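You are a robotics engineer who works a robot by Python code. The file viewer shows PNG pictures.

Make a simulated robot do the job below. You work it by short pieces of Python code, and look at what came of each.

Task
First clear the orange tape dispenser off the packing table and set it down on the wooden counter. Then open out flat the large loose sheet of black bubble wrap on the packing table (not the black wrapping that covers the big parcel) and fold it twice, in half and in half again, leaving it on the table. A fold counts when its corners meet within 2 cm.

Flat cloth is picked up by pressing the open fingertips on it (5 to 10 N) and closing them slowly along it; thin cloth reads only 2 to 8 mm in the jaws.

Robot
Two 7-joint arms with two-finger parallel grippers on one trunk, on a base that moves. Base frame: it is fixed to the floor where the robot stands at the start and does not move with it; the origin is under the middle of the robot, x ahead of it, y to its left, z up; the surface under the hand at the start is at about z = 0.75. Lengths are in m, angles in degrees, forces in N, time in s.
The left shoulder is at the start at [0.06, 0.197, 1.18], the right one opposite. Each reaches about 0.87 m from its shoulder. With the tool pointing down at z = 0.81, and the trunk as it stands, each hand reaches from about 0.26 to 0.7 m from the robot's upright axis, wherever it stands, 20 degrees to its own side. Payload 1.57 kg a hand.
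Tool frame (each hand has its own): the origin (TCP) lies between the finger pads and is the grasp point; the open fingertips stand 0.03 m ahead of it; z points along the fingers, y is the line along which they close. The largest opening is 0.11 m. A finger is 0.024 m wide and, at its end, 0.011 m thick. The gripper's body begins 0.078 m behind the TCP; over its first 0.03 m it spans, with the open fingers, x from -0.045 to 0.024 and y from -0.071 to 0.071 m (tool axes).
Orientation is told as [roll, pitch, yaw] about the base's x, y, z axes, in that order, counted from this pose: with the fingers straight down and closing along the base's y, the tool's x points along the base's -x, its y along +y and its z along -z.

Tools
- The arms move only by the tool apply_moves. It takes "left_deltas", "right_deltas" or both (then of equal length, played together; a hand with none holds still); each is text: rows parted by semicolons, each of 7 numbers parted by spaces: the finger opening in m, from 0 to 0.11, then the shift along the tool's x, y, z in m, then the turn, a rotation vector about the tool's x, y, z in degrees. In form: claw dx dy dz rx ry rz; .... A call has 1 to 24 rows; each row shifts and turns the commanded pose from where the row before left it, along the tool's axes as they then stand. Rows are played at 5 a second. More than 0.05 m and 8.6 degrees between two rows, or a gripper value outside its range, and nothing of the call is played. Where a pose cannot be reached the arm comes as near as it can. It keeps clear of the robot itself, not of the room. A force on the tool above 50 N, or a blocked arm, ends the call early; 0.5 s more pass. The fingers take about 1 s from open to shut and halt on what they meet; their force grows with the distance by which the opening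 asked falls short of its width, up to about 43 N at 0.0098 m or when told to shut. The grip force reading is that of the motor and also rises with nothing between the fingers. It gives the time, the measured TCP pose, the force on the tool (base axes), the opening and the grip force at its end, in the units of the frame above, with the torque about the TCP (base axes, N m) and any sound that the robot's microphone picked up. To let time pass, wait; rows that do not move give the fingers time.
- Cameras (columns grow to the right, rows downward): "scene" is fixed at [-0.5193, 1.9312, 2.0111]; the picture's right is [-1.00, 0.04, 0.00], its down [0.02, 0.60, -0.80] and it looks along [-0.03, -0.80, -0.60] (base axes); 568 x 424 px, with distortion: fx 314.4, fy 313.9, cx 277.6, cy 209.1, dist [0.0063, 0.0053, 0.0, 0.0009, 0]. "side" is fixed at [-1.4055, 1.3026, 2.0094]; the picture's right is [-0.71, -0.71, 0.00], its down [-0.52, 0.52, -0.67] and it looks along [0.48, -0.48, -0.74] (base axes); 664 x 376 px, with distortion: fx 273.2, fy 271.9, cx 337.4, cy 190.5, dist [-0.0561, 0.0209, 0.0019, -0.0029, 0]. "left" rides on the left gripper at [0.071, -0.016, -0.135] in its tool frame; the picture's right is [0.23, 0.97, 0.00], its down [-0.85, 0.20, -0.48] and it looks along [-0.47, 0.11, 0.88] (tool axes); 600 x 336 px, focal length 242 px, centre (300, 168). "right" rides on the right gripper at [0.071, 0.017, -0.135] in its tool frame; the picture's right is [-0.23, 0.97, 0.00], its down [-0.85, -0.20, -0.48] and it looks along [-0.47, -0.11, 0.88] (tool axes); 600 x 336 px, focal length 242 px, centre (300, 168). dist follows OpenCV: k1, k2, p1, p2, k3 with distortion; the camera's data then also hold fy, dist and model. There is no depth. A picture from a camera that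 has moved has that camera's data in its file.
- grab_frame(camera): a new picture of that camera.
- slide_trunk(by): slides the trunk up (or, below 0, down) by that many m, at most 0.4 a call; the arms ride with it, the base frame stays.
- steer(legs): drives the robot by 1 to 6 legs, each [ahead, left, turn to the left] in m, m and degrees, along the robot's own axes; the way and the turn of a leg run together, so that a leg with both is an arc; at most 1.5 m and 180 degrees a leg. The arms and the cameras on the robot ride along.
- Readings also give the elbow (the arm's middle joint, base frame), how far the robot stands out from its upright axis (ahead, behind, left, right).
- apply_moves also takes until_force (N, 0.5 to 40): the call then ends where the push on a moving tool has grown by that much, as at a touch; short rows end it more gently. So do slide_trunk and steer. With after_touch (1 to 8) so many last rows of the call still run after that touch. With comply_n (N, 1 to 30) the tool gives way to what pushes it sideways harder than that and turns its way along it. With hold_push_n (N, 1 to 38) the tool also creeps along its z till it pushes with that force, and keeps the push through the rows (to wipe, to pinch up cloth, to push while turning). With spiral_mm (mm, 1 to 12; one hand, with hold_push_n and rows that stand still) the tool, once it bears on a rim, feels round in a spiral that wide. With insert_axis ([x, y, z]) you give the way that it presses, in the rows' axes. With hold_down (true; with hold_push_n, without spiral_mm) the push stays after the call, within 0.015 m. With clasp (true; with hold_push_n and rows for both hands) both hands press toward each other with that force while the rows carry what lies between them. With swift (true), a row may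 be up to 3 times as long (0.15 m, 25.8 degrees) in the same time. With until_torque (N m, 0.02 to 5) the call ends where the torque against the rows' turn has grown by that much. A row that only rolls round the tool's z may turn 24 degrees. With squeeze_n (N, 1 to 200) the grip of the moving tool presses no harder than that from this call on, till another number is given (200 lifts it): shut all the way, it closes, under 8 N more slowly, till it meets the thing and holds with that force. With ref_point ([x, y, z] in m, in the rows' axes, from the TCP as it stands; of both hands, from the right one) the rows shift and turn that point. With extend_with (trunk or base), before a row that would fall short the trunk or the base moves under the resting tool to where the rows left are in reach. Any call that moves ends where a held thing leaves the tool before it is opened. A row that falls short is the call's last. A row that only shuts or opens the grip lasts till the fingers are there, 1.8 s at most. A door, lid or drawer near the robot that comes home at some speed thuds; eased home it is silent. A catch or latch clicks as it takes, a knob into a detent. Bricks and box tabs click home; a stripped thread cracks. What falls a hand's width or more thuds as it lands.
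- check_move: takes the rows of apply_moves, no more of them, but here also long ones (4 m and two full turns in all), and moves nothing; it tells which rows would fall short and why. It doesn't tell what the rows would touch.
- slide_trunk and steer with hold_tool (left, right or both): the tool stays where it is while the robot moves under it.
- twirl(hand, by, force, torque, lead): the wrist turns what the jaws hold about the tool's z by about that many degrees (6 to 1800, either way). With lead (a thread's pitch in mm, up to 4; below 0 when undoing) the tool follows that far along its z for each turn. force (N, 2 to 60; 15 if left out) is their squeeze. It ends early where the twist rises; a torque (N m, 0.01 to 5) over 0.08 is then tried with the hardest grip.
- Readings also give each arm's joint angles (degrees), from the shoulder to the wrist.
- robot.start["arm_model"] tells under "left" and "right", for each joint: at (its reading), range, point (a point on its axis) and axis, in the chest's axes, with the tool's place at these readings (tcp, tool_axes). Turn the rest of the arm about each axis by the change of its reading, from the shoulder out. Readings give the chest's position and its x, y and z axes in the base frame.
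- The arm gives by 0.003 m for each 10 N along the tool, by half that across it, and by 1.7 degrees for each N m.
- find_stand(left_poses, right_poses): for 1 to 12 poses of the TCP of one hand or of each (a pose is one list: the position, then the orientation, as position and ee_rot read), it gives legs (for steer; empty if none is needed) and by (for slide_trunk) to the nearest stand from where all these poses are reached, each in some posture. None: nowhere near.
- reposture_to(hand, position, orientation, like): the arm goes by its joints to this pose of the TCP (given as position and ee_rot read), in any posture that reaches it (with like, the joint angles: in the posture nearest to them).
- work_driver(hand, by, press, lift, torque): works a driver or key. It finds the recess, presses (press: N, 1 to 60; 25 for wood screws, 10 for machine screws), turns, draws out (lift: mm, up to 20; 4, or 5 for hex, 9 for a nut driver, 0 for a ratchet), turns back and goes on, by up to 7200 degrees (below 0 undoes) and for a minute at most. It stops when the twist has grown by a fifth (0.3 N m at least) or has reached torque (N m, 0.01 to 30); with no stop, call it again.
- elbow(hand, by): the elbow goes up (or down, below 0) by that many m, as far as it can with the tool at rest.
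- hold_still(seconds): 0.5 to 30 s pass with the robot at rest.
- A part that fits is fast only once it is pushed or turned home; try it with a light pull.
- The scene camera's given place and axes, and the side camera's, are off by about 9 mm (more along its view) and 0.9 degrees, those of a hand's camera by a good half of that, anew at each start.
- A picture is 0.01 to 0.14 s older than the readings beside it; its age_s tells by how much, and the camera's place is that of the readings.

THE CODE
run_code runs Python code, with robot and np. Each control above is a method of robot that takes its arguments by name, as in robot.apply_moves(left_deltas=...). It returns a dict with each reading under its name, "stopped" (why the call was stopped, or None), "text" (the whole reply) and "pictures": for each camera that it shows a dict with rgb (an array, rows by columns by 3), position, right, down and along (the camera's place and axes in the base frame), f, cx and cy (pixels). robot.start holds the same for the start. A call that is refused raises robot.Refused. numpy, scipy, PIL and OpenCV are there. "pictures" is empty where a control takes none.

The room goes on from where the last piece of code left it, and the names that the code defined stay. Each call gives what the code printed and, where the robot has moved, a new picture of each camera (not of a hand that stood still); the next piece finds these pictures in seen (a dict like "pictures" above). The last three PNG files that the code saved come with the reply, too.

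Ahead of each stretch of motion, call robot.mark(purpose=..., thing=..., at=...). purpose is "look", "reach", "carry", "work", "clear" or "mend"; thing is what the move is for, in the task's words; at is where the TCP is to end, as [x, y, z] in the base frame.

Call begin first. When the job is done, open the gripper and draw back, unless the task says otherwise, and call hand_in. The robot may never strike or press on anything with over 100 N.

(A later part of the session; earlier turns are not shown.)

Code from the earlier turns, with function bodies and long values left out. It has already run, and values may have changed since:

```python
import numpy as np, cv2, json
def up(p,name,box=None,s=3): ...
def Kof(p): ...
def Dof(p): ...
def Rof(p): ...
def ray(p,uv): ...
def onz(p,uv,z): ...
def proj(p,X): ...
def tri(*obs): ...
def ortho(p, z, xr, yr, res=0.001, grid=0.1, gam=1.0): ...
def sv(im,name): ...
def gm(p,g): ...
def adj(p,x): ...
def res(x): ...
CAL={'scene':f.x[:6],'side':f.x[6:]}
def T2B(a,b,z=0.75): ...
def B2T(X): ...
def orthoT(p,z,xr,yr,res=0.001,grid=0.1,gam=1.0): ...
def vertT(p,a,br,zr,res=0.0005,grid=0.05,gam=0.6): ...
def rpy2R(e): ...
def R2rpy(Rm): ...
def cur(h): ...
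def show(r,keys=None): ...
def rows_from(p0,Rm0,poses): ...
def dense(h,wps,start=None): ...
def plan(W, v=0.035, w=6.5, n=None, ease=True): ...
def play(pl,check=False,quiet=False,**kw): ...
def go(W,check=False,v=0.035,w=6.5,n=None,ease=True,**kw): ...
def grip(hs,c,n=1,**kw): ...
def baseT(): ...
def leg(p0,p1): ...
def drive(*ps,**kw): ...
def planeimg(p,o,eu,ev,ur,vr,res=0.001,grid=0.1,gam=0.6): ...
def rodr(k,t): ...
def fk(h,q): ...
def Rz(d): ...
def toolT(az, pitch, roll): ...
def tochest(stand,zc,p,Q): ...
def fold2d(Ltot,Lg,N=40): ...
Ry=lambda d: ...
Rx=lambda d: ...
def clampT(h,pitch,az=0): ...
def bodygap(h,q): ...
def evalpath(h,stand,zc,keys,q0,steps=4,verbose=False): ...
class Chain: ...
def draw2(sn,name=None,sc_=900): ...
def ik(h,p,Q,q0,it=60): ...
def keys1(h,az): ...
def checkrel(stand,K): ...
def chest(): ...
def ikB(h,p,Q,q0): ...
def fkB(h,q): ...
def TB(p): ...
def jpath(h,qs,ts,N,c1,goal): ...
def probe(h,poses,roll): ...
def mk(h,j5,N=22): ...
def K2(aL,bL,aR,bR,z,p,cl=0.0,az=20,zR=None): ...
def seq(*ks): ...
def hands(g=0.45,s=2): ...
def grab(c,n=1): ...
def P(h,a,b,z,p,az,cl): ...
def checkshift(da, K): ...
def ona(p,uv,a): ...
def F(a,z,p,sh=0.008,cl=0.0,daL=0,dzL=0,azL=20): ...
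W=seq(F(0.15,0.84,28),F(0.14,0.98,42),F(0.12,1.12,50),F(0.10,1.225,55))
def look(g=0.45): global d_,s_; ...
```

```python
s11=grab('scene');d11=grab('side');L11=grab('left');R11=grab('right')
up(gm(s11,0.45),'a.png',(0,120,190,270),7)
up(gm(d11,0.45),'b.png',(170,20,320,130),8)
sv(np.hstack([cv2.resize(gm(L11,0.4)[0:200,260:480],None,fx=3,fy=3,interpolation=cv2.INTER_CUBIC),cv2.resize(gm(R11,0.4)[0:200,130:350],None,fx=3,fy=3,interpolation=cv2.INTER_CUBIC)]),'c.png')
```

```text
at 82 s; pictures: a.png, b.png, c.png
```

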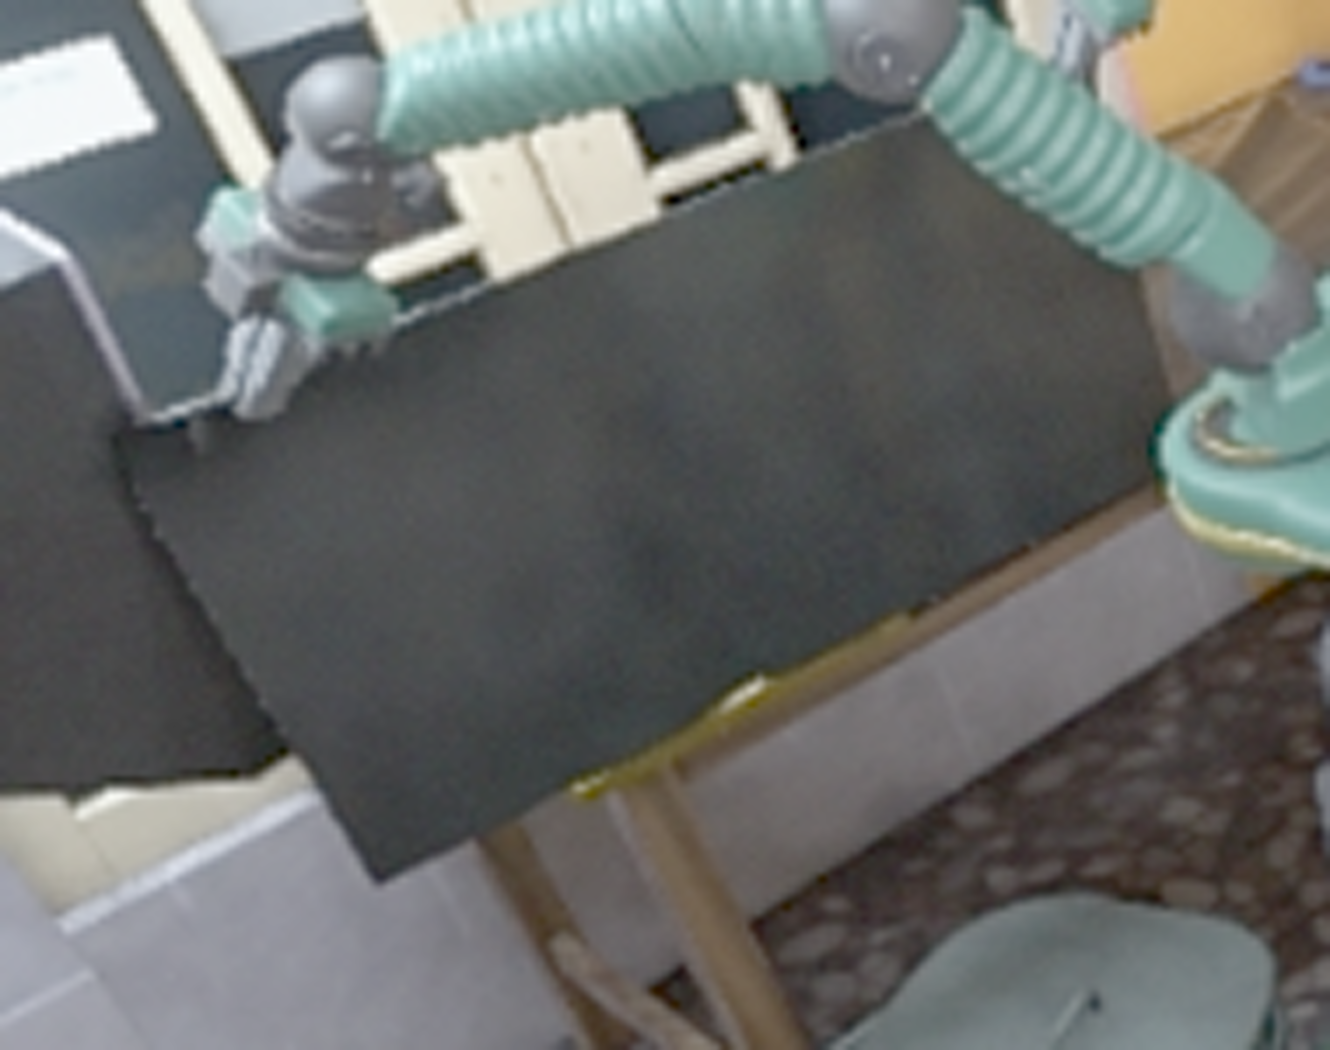

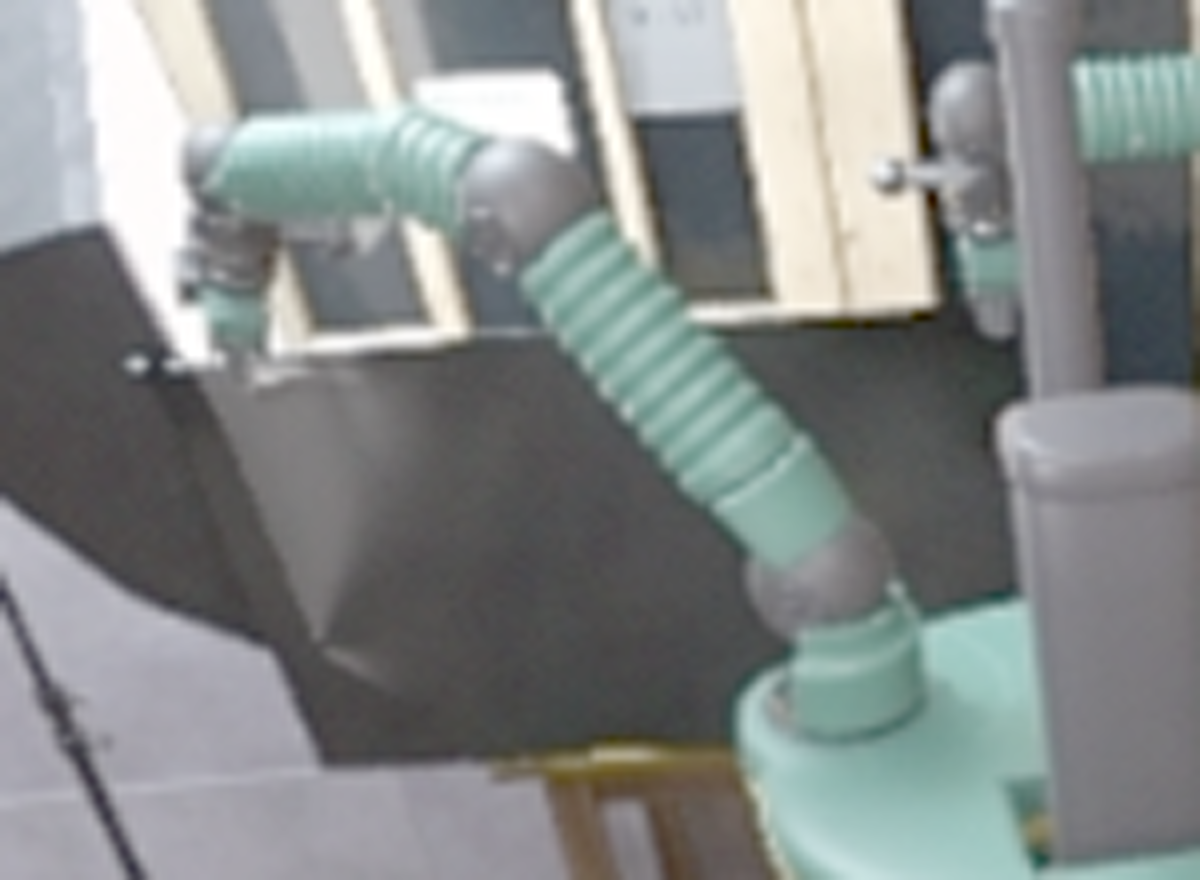

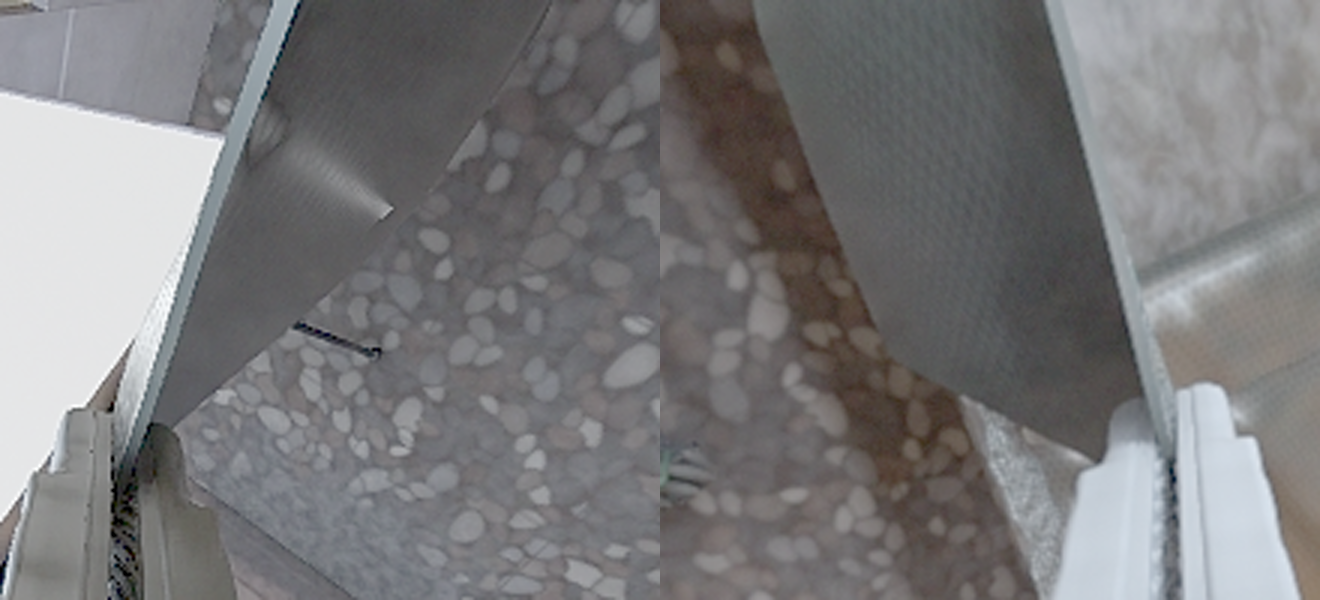

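```python
x,e=tri((s11,(380/7,120+885/7)),(d11,(170+325/8,20+767/8)));print('bottom left',np.round(B2T(x),3),e,proj(L11,x))
x,e=tri((s11,(112/7,120+435/7)),(d11,(170+128/8,20+365/8)));print('top left',np.round(B2T(x),3),e)
for z in(0.765,0.775,0.785): print('bottom right',np.round(B2T(onz(R11,(130+233/3,355/3),z)),3),[np.round(B2T(onz(R11,u,z))[:2],3).tolist() for u in((161,5),(183,60))],[np.round(B2T(onz(s11,(u/7,120+v/7),z))[:2],3).tolist() for u,v in((570,795),(690,722),(760,675),(900,612),(1030,545),(1140,487))])
```

```text
bottom left [0.18  0.931 0.776] [0.000524972661980108, 0.0005249726619803854] [[397.39771437  65.94125977]]
top left [0.106 0.938 1.228] [0.0015484048505845418, 0.001548404850584293]
bottom right [0.151 0.161 0.765] [[0.153, 0.382], [0.151, 0.286]] [[0.174, 0.785], [0.18, 0.675], [0.189, 0.604], [0.167, 0.477], [0.157, 0.341], [0.149, 0.216]]
bottom right [0.149 0.163 0.775] [[0.151, 0.38], [0.149, 0.286]] [[0.16, 0.789], [0.166, 0.68], [0.175, 0.609], [0.153, 0.483], [0.143, 0.348], [0.136, 0.224]]
bottom right [0.147 0.165 0.785] [[0.149, 0.378], [0.147, 0.286]] [[0.146, 0.793], [0.152, 0.685], [0.161, 0.614], [0.139, 0.489], [0.129, 0.356], [0.122, 0.233]]
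at 82 s; pictures: none, as the robot has not moved
```

```python
class Chain2(Chain):
    def sdf(s,x,top=0.75):
        r=0.008;q=np.stack([s.edge+r-x[:,0],x[:,1]-(top-r)],1);qp=np.maximum(q,0);l=np.linalg.norm(qp,axis=1)
        d=l+np.minimum(q.max(1),0)-r;n=np.where(l[:,None]>0,qp/np.maximum(l,1e-9)[:,None],np.where((q[:,0]>q[:,1])[:,None],[1,0],[0,1]))*[-1,1]
        return d,n
    def step(s,fix=None,dt=0.02):
        N,ds=s.N,s.ds;m=ds/9.81;x0=s.x.copy();xp=x0+dt*s.v*0.93+[0,-9.81*dt*dt];x=x0+dt*s.v*0.5
        kc=ds/0.0001;ks=2e3;up_=(np.arange(N)<N//3)&s.two
        def con(x):
            d,n=s.sdf(x)
            d=np.where(up_,x[:,1]-0.754,d);n=np.where(up_[:,None],[0,1.],n);return d,n
        d0,_=con(x0)
        for it in range(15):
            H=np.eye(2*N)*m/dt**2;g=(m/dt**2*(x-xp)).ravel()
            e=np.diff(x,axis=0);l=np.linalg.norm(e,axis=1);t=e/l[:,None];n=np.stack([-t[:,1],t[:,0]],1)
            Js=np.zeros((N-1,N,2));Ja=np.zeros((N-1,N,2));i=np.arange(N-1)
            Js[i,i]=-t;Js[i,i+1]=t;Ja[i,i]=-n/l[:,None];Ja[i,i+1]=n/l[:,None]
            Js=Js.reshape(N-1,-1);Ja=Ja.reshape(N-1,-1);Jb=np.diff(Ja,axis=0)
            th=np.arctan2(t[:-1,0]*t[1:,1]-t[:-1,1]*t[1:,0],(t[:-1]*t[1:]).sum(1))
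            H+=ks*Js.T@Js+s.B/ds*Jb.T@Jb+Ja.T@(Ja*(np.clip(ks*(l-ds),0,1)*l)[:,None]);g+=ks*Js.T@(l-ds)+s.B/ds*Jb.T@th
            d,nn=con(x)
            for j in np.where((d<0)|(d0<0))[0]:
                sl=slice(2*j,2*j+2);nj=nn[j];tj=np.array([-nj[1],nj[0]])
                if d[j]<0: g[sl]+=kc*d[j]*nj;H[sl,sl]+=kc*np.outer(nj,nj)
                u=(x[j]-x0[j])@tj;k=s.mu*kc*max(0,-d0[j])/max(abs(u),2e-5);g[sl]+=k*u*tj;H[sl,sl]+=k*np.outer(tj,tj)
            if fix is not None:
                for j,p in enumerate(fix):
                    for c in(0,1): g[2*j+c]+=1e3*(x[j,c]-p[c]);H[2*j+c,2*j+c]+=1e3
            dd=np.linalg.solve(H,-g).reshape(N,2);x=x+dd*min(1,0.005/np.abs(dd).max())
            if np.abs(dd).max()<2e-6:break
        s.v=(x-x0)/dt;s.x=x
def hang(mu):
    c=Chain2(Ltot=0.457,N=41,mu=mu);c.two=False
    c.x=np.stack([np.full(41,0.12),1.225-np.arange(41)*c.ds],1);c.run([(0.12,1.225,90),(0.10,1.225,55),(0.10,1.225,55)]);return c
ims=[]
path=[(0.10,1.225,55),(0.10,1.17,55),(0.19,1.15,52),(0.29,1.09,48),(0.37,1.01,40),(0.39,0.93,28),(0.33,0.86,18),(0.24,0.81,18),(0.175,0.785,30)]
for mu in(0.4,1.0):
    c=hang(mu);sn=[];c.run(path[:6],snap=sn);c.two=True;c.run(path[5:],snap=sn);c.rest(snap=sn)
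    print(mu,[np.round(x[-1],3).tolist() for x in sn],c.x[0]);ims.append(draw2(sn))
sv(np.hstack(ims),'a.png')
```

```text
0.4 [[0.124, 0.714], [0.185, 0.695], [0.162, 0.667], [0.145, 0.674], [0.132, 0.686], [0.133, 0.684], [0.133, 0.684], [0.132, 0.684], [0.132, 0.683]] [0.16682253 0.75353885]
1.0 [[0.124, 0.714], [0.185, 0.695], [0.164, 0.675], [0.138, 0.693], [0.133, 0.7], [0.132, 0.7], [0.132, 0.699], [0.132, 0.699], [0.132, 0.698]] [0.16646425 0.75350243]
at 82 s; pictures: a.png
```

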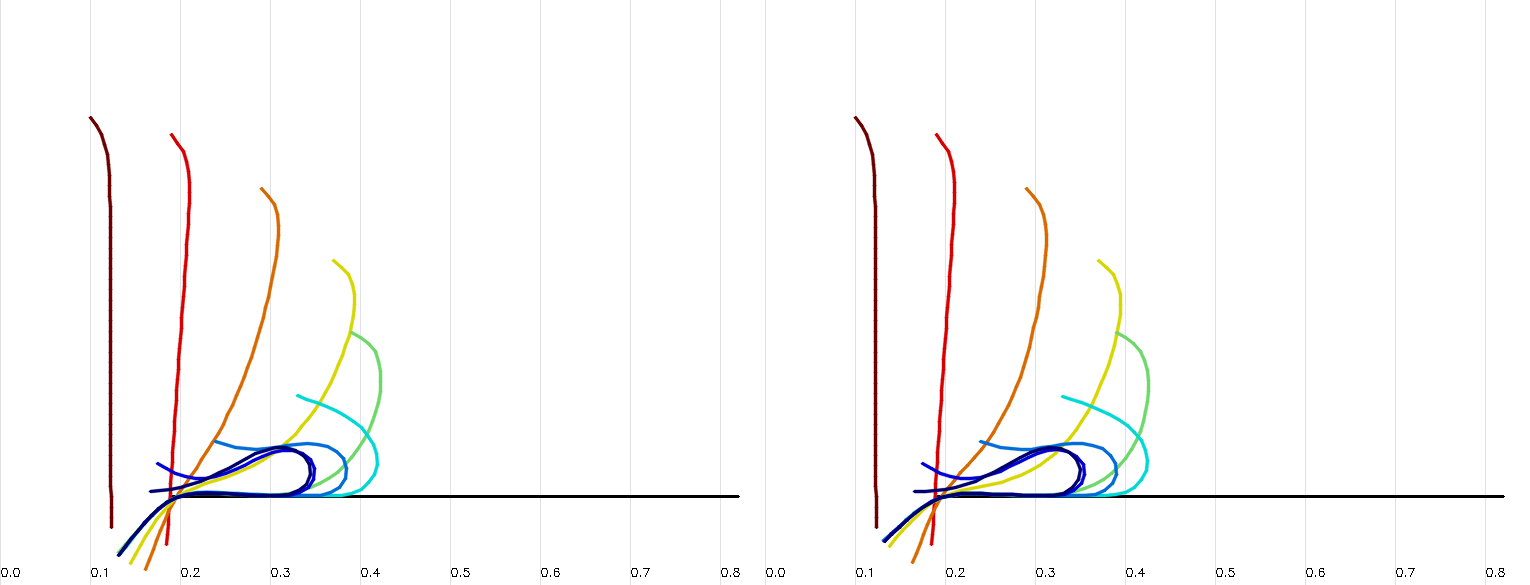

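```python
tail=[(0.33,0.86,18),(0.24,0.81,18),(0.175,0.785,30)]
cands={'A':[(0.10,1.225,55),(0.10,1.178,55),(0.20,1.172,50),(0.30,1.14,42),(0.37,1.08,32),(0.38,1.0,25),(0.37,0.92,20)],
'B':[(0.10,1.225,55),(0.10,1.17,55),(0.20,1.17,50),(0.31,1.15,40),(0.385,1.10,25),(0.39,1.0,20),(0.38,0.92,18)]}
ims=[]
for nm,pth in cands.items():
    for mu in(0.4,1.0):
        c=hang(mu);sn=[];c.run(pth,snap=sn);c.two=True;c.run(pth[-1:]+tail,snap=sn);c.rest(snap=sn)
        print(nm,mu,[np.round(x[-1],3).tolist() for x in sn[:7]],c.x[0])
    ims.append(draw2(sn))
    print(nm,end=' ');checkshift(0,seq(*[F(a,z,p) for a,z,p in pth[1:]+tail]))
sv(np.hstack(ims),'a.png')
```

```text
A 0.4 [[0.124, 0.722], [0.189, 0.718], [0.178, 0.723], [0.172, 0.738], [0.174, 0.747], [0.174, 0.747], [0.174, 0.747]] [0.16328067 0.75390008]
A 1.0 [[0.124, 0.722], [0.189, 0.718], [0.177, 0.721], [0.166, 0.734], [0.163, 0.745], [0.163, 0.745], [0.163, 0.745]] [0.16417063 0.75386988]
A left hand would fall short: row 6, 7 (row 6: the arm is stretched; short by 0.061 m and 4.0 degrees; another posture of the arm reaches the last pose; with extend_with the robot looks for a place from which the rows are in reach)
B 0.4 [[0.124, 0.714], [0.189, 0.716], [0.185, 0.736], [0.202, 0.75], [0.242, 0.75], [0.242, 0.75], [0.242, 0.75]] [0.16430045 0.7539061 ]
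B 1.0 [[0.124, 0.714], [0.189, 0.716], [0.184, 0.731], [0.183, 0.737], [0.184, 0.748], [0.185, 0.748], [0.184, 0.748]] [0.1630577  0.75390887]
B left hand would fall short: row 5, 6, 7 (row 5: the arm is stretched; short by 0.045 m and 3.0 degrees; another posture of the arm reaches the last pose; with extend_with the robot looks for a place from which the rows are in reach)
at 82 s; pictures: scene, side, a.png
```

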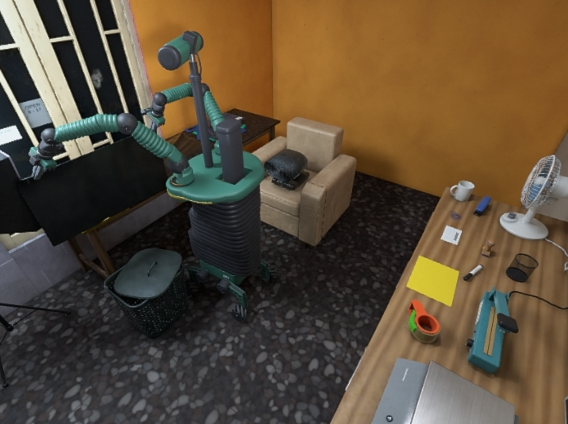

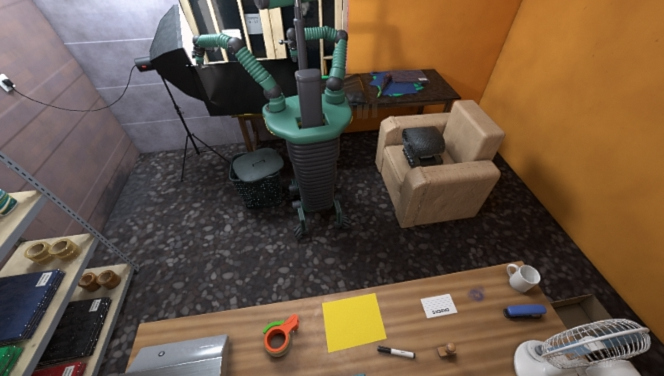

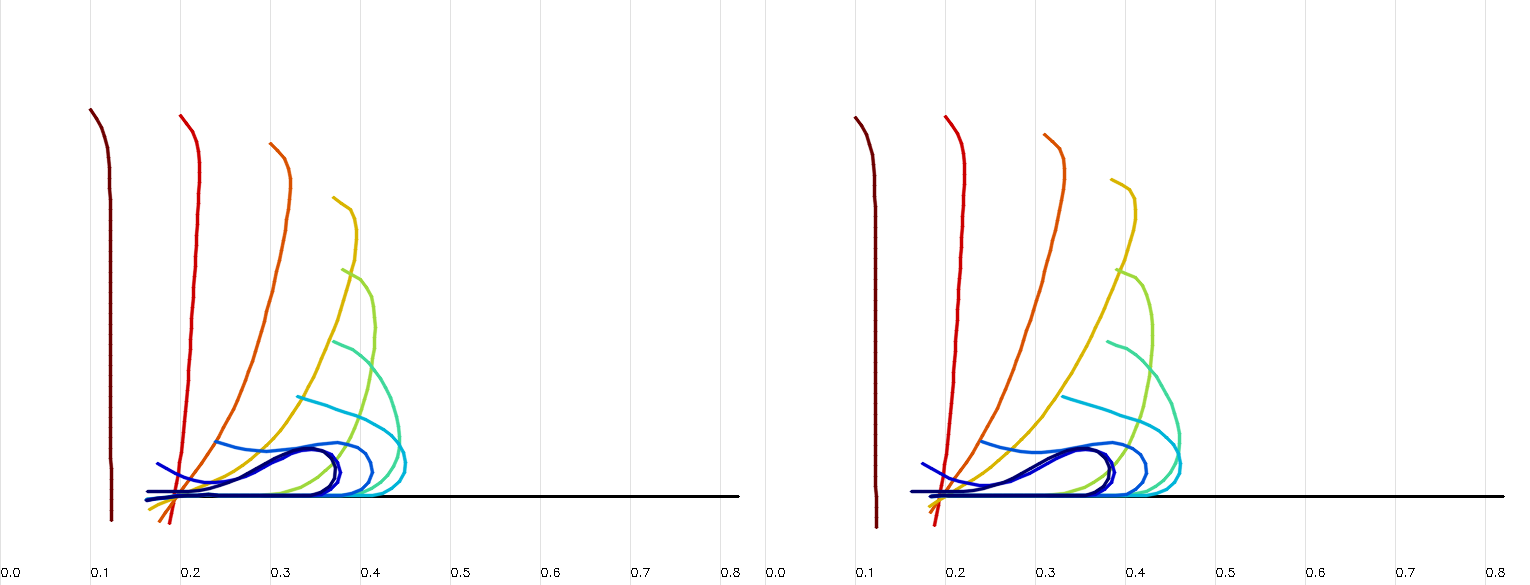

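```python
pth=[(0.10,1.225,55),(0.10,1.178,55),(0.20,1.172,50),(0.29,1.142,42),(0.345,1.09,33),(0.345,1.01,25),(0.325,0.93,18)]
tail=[(0.285,0.86,15),(0.235,0.815,18),(0.175,0.785,30)]
ims=[]
for mu in(0.3,0.5,1.0):
    c=hang(mu);sn=[];c.run(pth,snap=sn);c.two=True;c.run(pth[-1:]+tail,snap=sn);c.rest(snap=sn)
    print(mu,[np.round(x[-1],3).tolist() for x in sn[:7]],c.x[0]);ims.append(draw2(sn,sc_=650))
sv(np.hstack(ims),'a.png')
W=seq(*[F(a,z,p,sh=0.008) for a,z,p in pth[1:]+tail[:2]])
go(W,check=True,v=0.035);
```

```text
0.3 [[0.124, 0.722], [0.189, 0.718], [0.177, 0.72], [0.165, 0.734], [0.162, 0.744], [0.162, 0.744], [0.162, 0.743]] [0.1636471  0.75386607]
0.5 [[0.124, 0.722], [0.189, 0.718], [0.177, 0.72], [0.165, 0.734], [0.162, 0.744], [0.162, 0.744], [0.162, 0.743]] [0.16445562 0.75386453]
1.0 [[0.124, 0.722], [0.189, 0.718], [0.177, 0.72], [0.165, 0.734], [0.163, 0.744], [0.162, 0.744], [0.162, 0.744]] [0.16443335 0.7538664 ]
21 every row is in reach
at 82 s; pictures: scene, side, a.png
```

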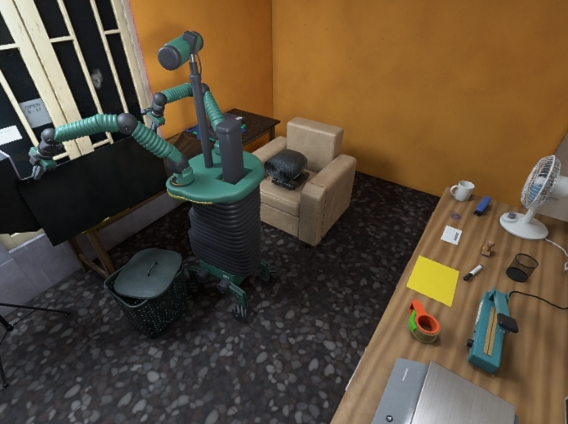

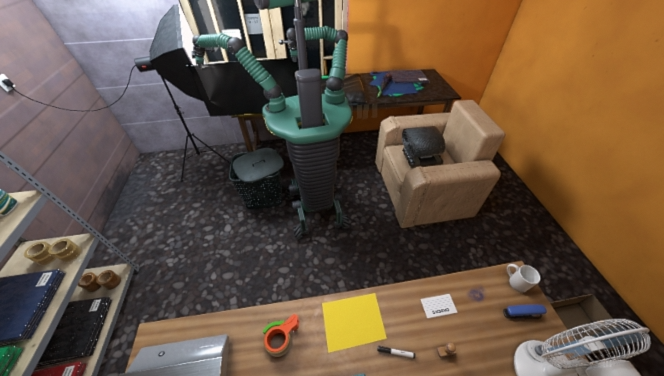

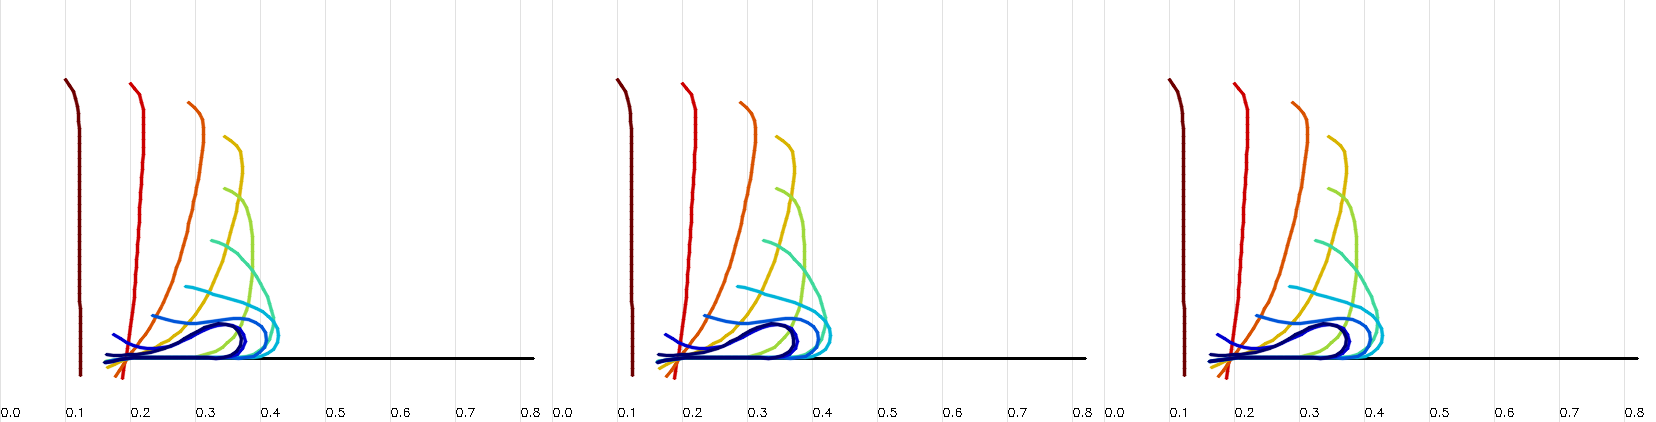

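```python
robot.mark(purpose='work',thing='large loose sheet of black bubble wrap',at=T2B(0.175,0.202,0.785).tolist())
W=seq(F(0.10,1.175,55),F(0.20,1.166,50),F(0.29,1.137,42,sh=0.012),F(0.345,1.085,33,sh=0.016),F(0.345,1.01,25,sh=0.016))
r=go(W,v=0.022)
```

```text
t 87.4 stopped: None base [-0.1825, 0.3164, -30.7] chest z 1.1798
  left T [0.3419 0.8606 1.0087] rpy [-66.1, -8.7, 72.0] F [-0.9, 0.7, -0.2] open 0.0035 gf 23.9 q [54.2, 81.9, 46.9, 43.2, 13.3, 5.5, 14.4]
  right T [0.3475 0.2105 1.0103] rpy [65.0, -0.1, -126.4] F [0.0, 0.8, -0.7] open 0.0037 gf 25.5 q [17.3, 76.0, 65.9, 99.1, 31.1, -72.9, 20.9]
   left joints allow a turn about the tool's z of: [250.0, -200.0] | right joints allow a turn about the tool's z of: [140.0, -230.0]
at 88 s; pictures: scene, right, left, side
```

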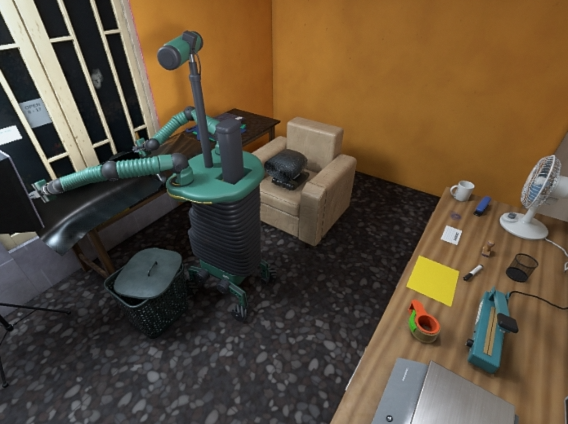

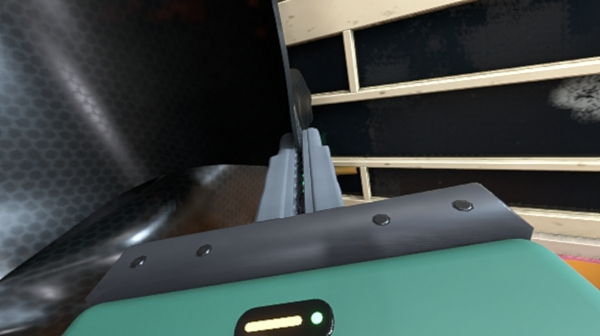

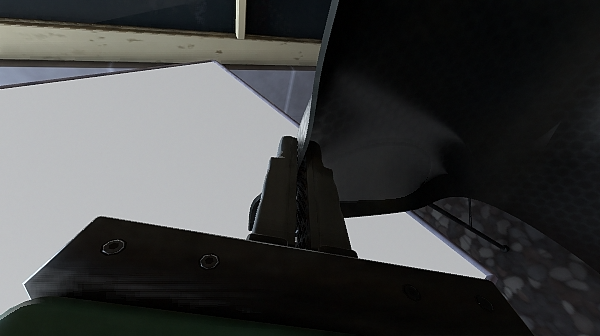

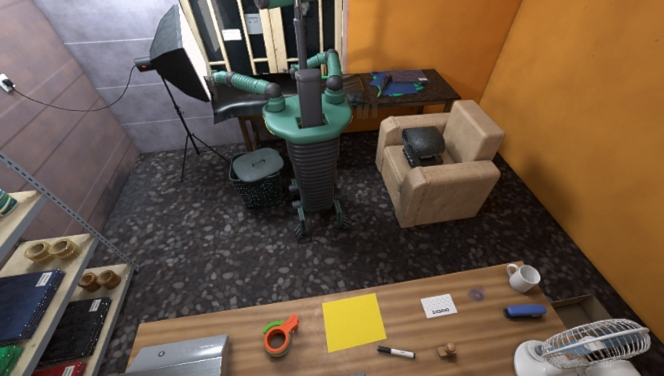

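```python
look(0.45);hands(0.45,1.6)
```

```text
at 88 s; pictures: a.png, b.png
```

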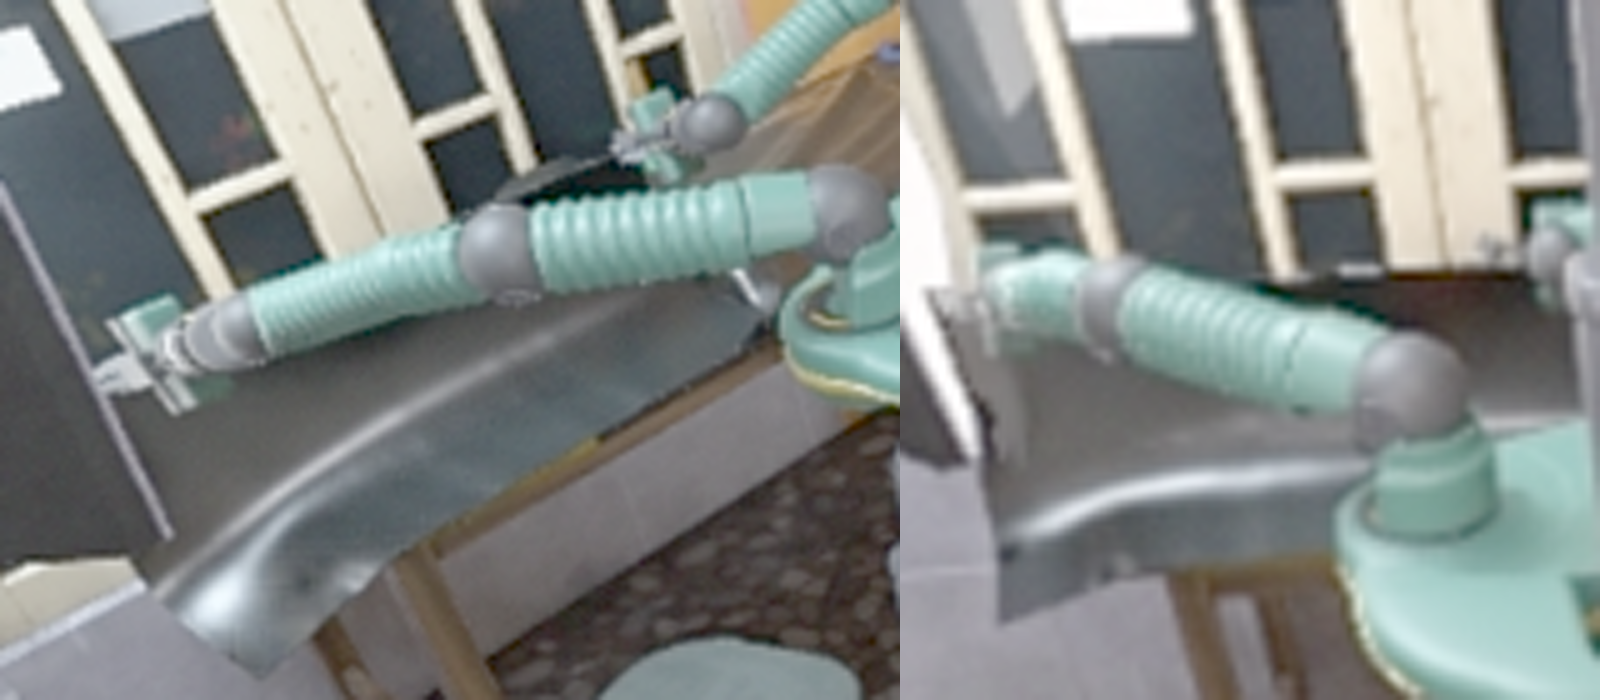

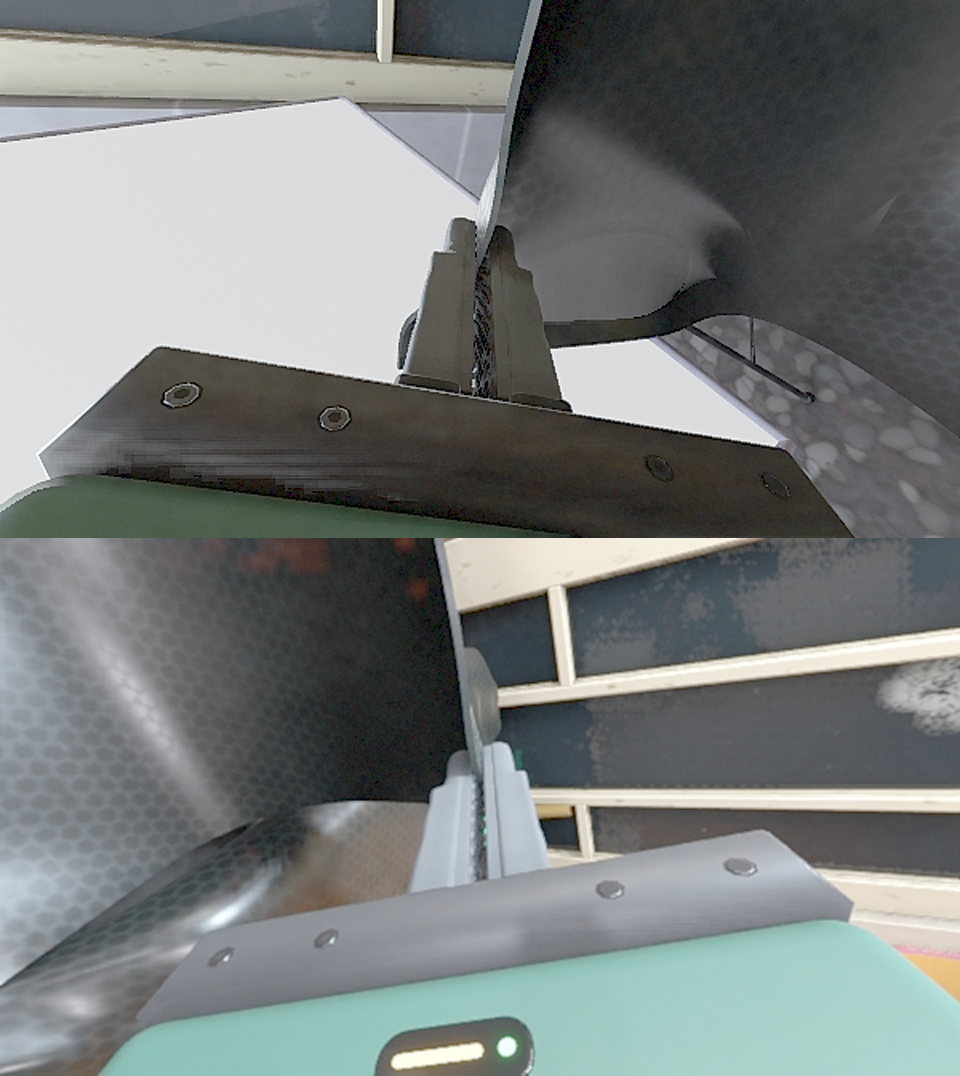

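```python
s12=grab('scene',2);d12=grab('side',2)
sv(orthoT(s12,0.753,(0.0,0.5),(0.05,1.0),0.0008,0.05,0.5),'a.png')
x,e=tri((s12,(10+260/5,120+678/5)),(d12,(200+100/7,35+622/7)));print('lower left corner',np.round(B2T(x),3),e)
sv(orthoT(d12,0.753,(0.0,0.5),(0.05,1.0),0.0008,0.05,0.5),'b.png')
```

```text
lower left corner [0.173 0.924 0.702] [0.0006518751128784415, 0.00065187511287815]
at 88 s; pictures: a.png, b.png
```

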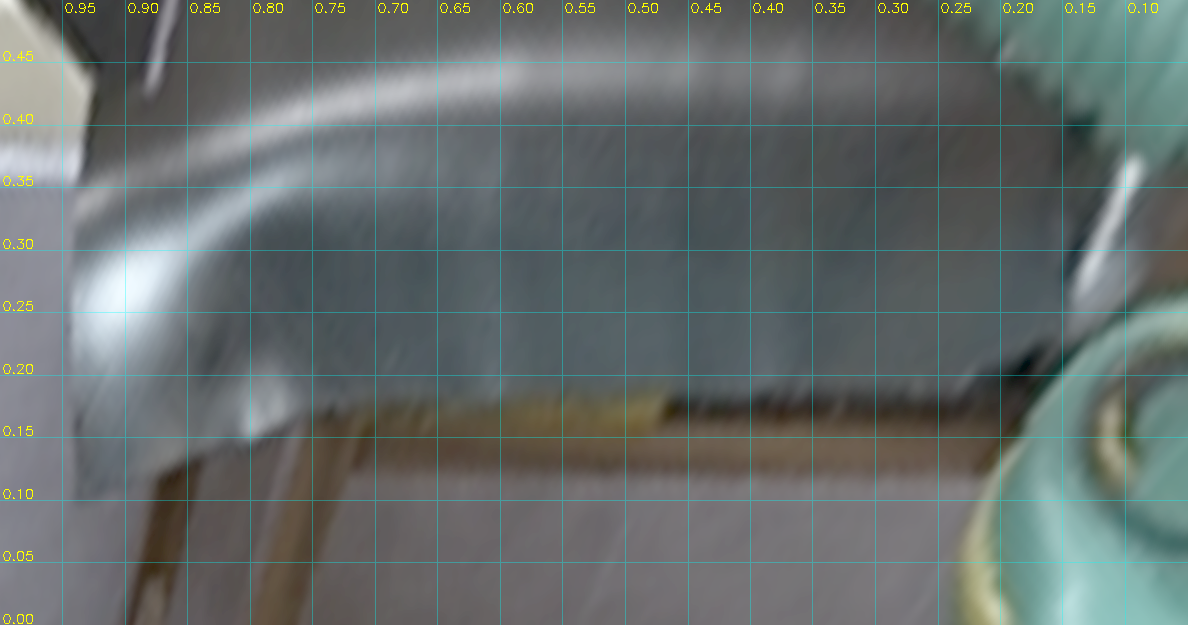

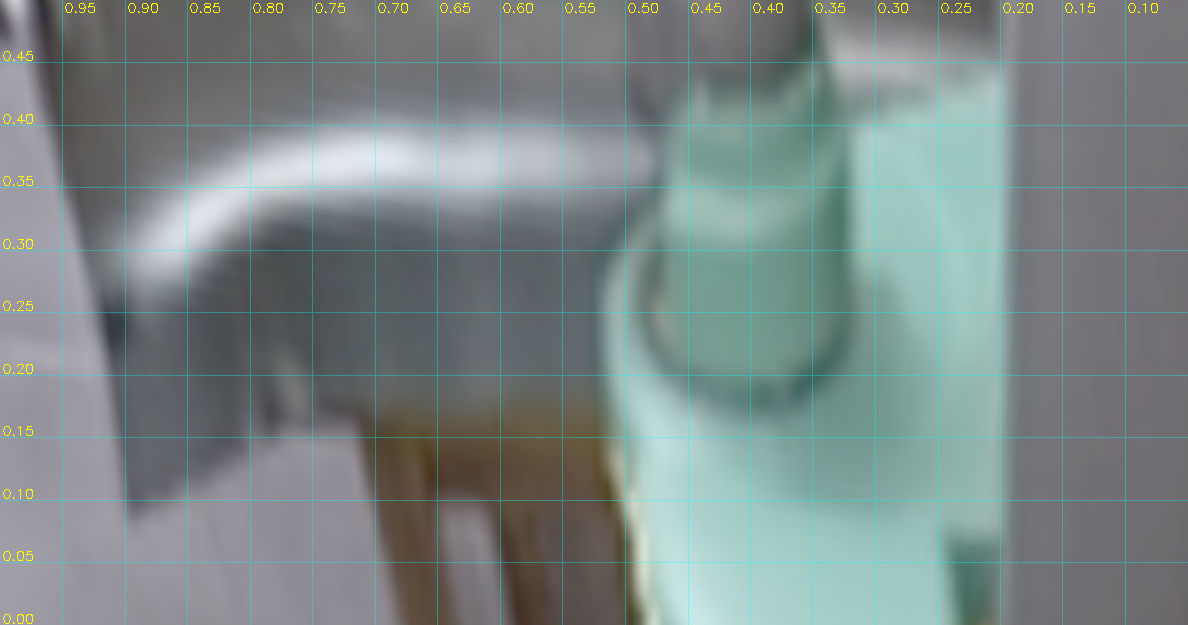

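```python
W=seq(F(0.325,0.93,22,sh=0.014),F(0.285,0.865,22,sh=0.012),F(0.225,0.815,26,sh=0.012))
c=go(W,check=True,v=0.022)
if 'every' in c['text']: r=go(W,v=0.022)
```

```text
13 every row is in reach
t 91.1 stopped: None base [-0.1825, 0.3164, -30.7] chest z 1.1814
  left T [0.2234 0.8519 0.8154] rpy [-65.2, -8.4, 71.2] F [0.7, 0.2, 0.5] open 0.0035 gf 23.6 q [77.6, 112.6, 75.1, 55.8, -6.4, 0.4, -14.9]
  right T [0.2267 0.2069 0.8161] rpy [63.9, 0.0, -126.3] F [0.4, -0.8, 0.4] open 0.0037 gf 26.7 q [11.0, 98.3, 50.1, 103.5, 10.4, -88.2, 39.5]
   left joints allow a turn about the tool's z of: [230.0, -360.0] | right joints allow a turn about the tool's z of: [60.0, -160.0]
at 91 s; pictures: scene, right, left, side
```

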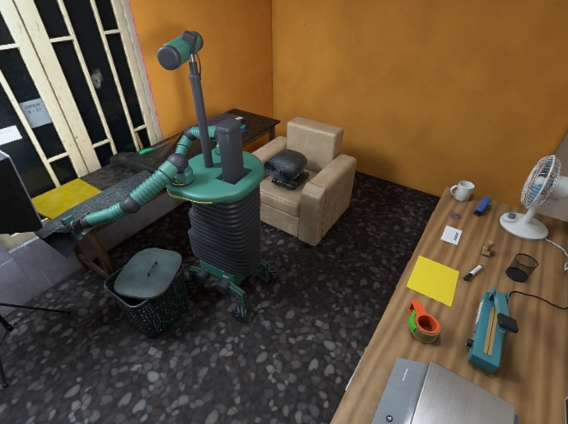

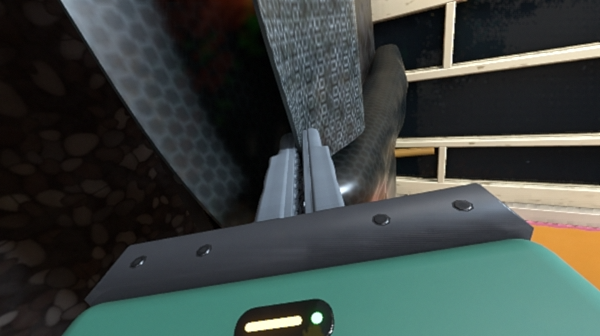

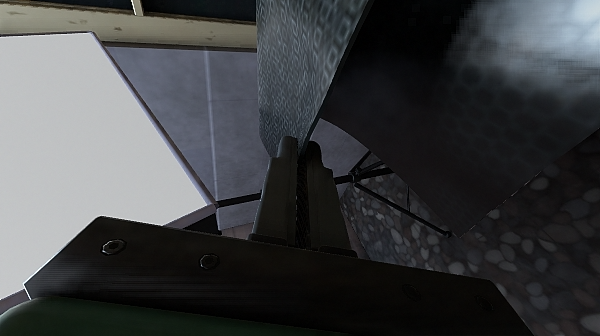

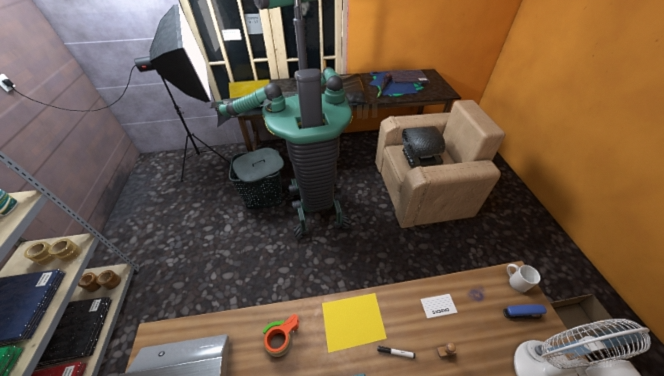

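```python
look(0.5);hands(0.45,2)
```

```text
at 91 s; pictures: a.png, b.png
```

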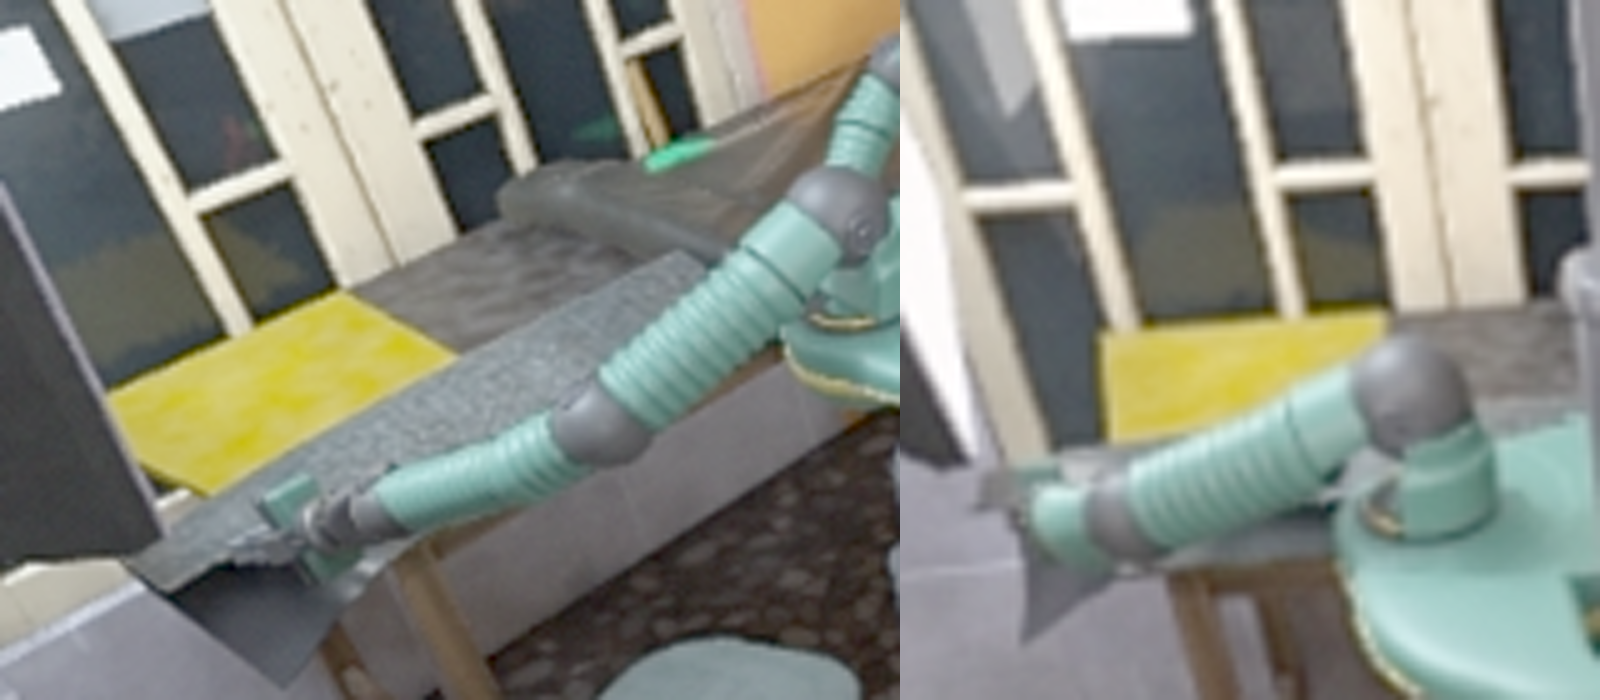

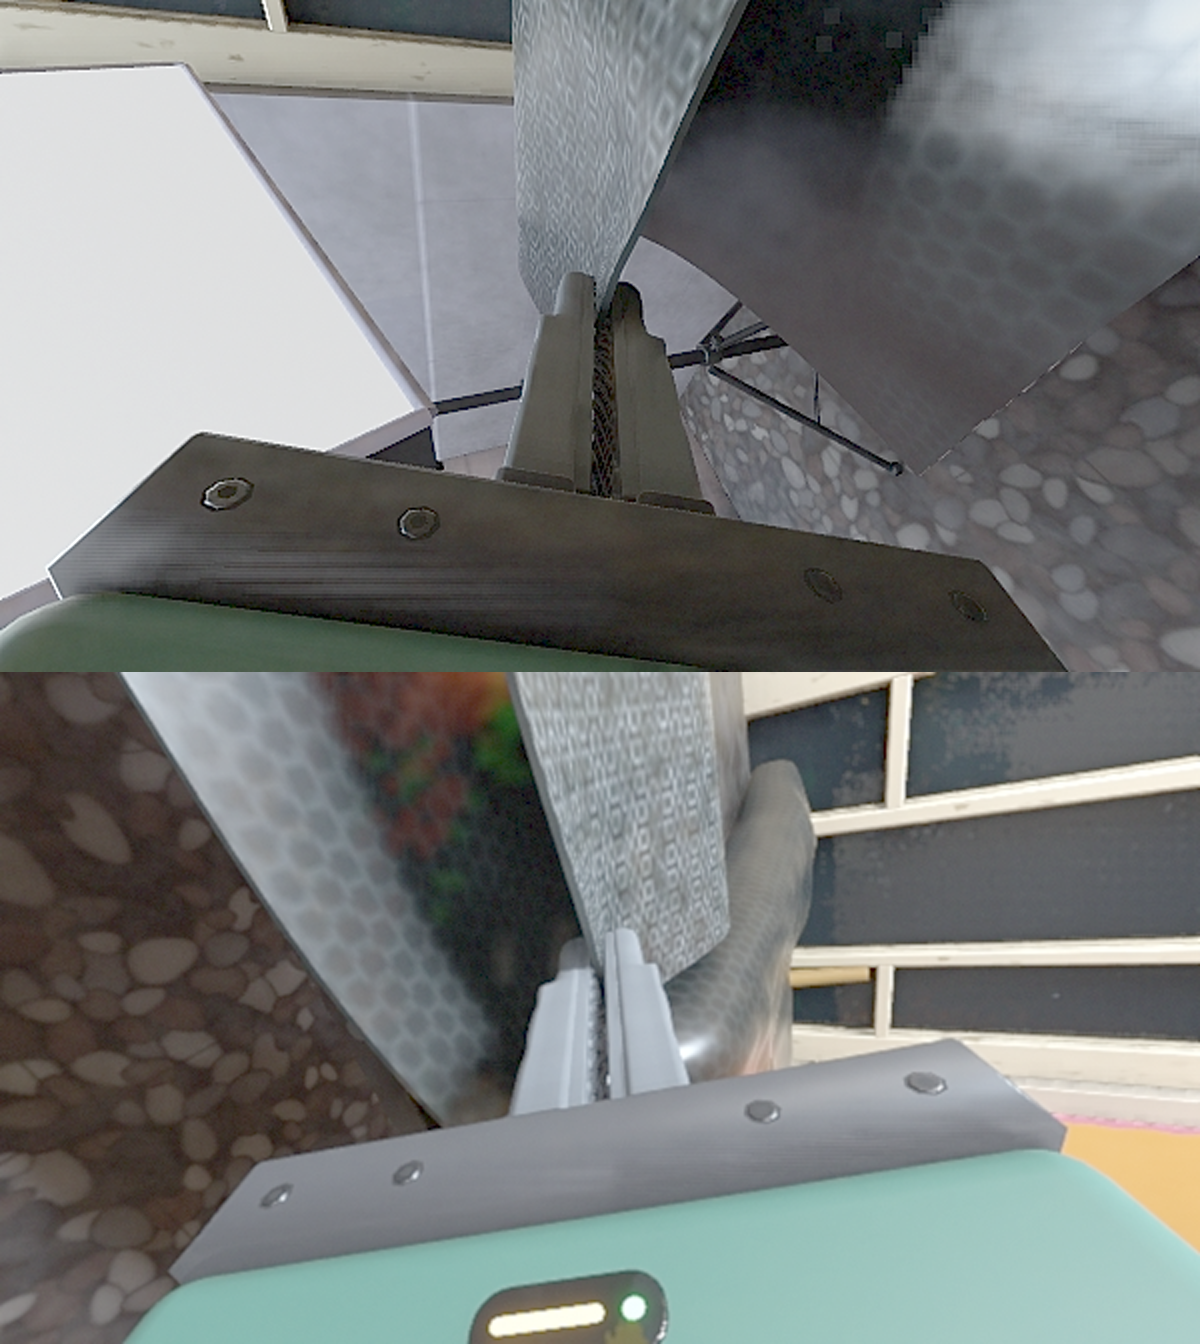

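```python
L13,R13=seen['left'],seen['right'];s13,d13=s_,d_
x,e=tri((L13,(460,237)),(s13,(10+283/5,120+690/5)),(d13,(200+124/7,35+645/7)));print('lower left corner',np.round(B2T(x),3),np.round(e,4))
for a in(0.165,0.175,0.185): print(a,'R',[np.round(ona(R13,u,a)[1:],3).tolist() for u in((62,0),(120,100),(170,167),(220,226))],'L',[np.round(ona(L13,u,a)[1:],3).tolist() for u in((599,128),(530,180),(460,237))])
up(gm(R13,0.4),'a.png',(130,110,370,260),5)
up(gm(s13,0.5),'b.png',(20,200,120,270),11)
```

```text
lower left corner [0.164 0.908 0.673] [0.0036 0.0056 0.0038]
0.165 R [[0.305, 0.781], [0.272, 0.781], [0.241, 0.79], [0.209, 0.804]] L [[0.781, 0.704], [0.824, 0.69], [0.936, 0.635]]
0.175 R [[0.31, 0.761], [0.271, 0.761], [0.234, 0.771], [0.196, 0.787]] L [[0.796, 0.637], [0.856, 0.618], [1.012, 0.542]]
0.185 R [[0.316, 0.741], [0.27, 0.741], [0.227, 0.753], [0.183, 0.771]] L [[0.812, 0.571], [0.888, 0.547], [1.087, 0.45]]
at 91 s; pictures: a.png, b.png
```

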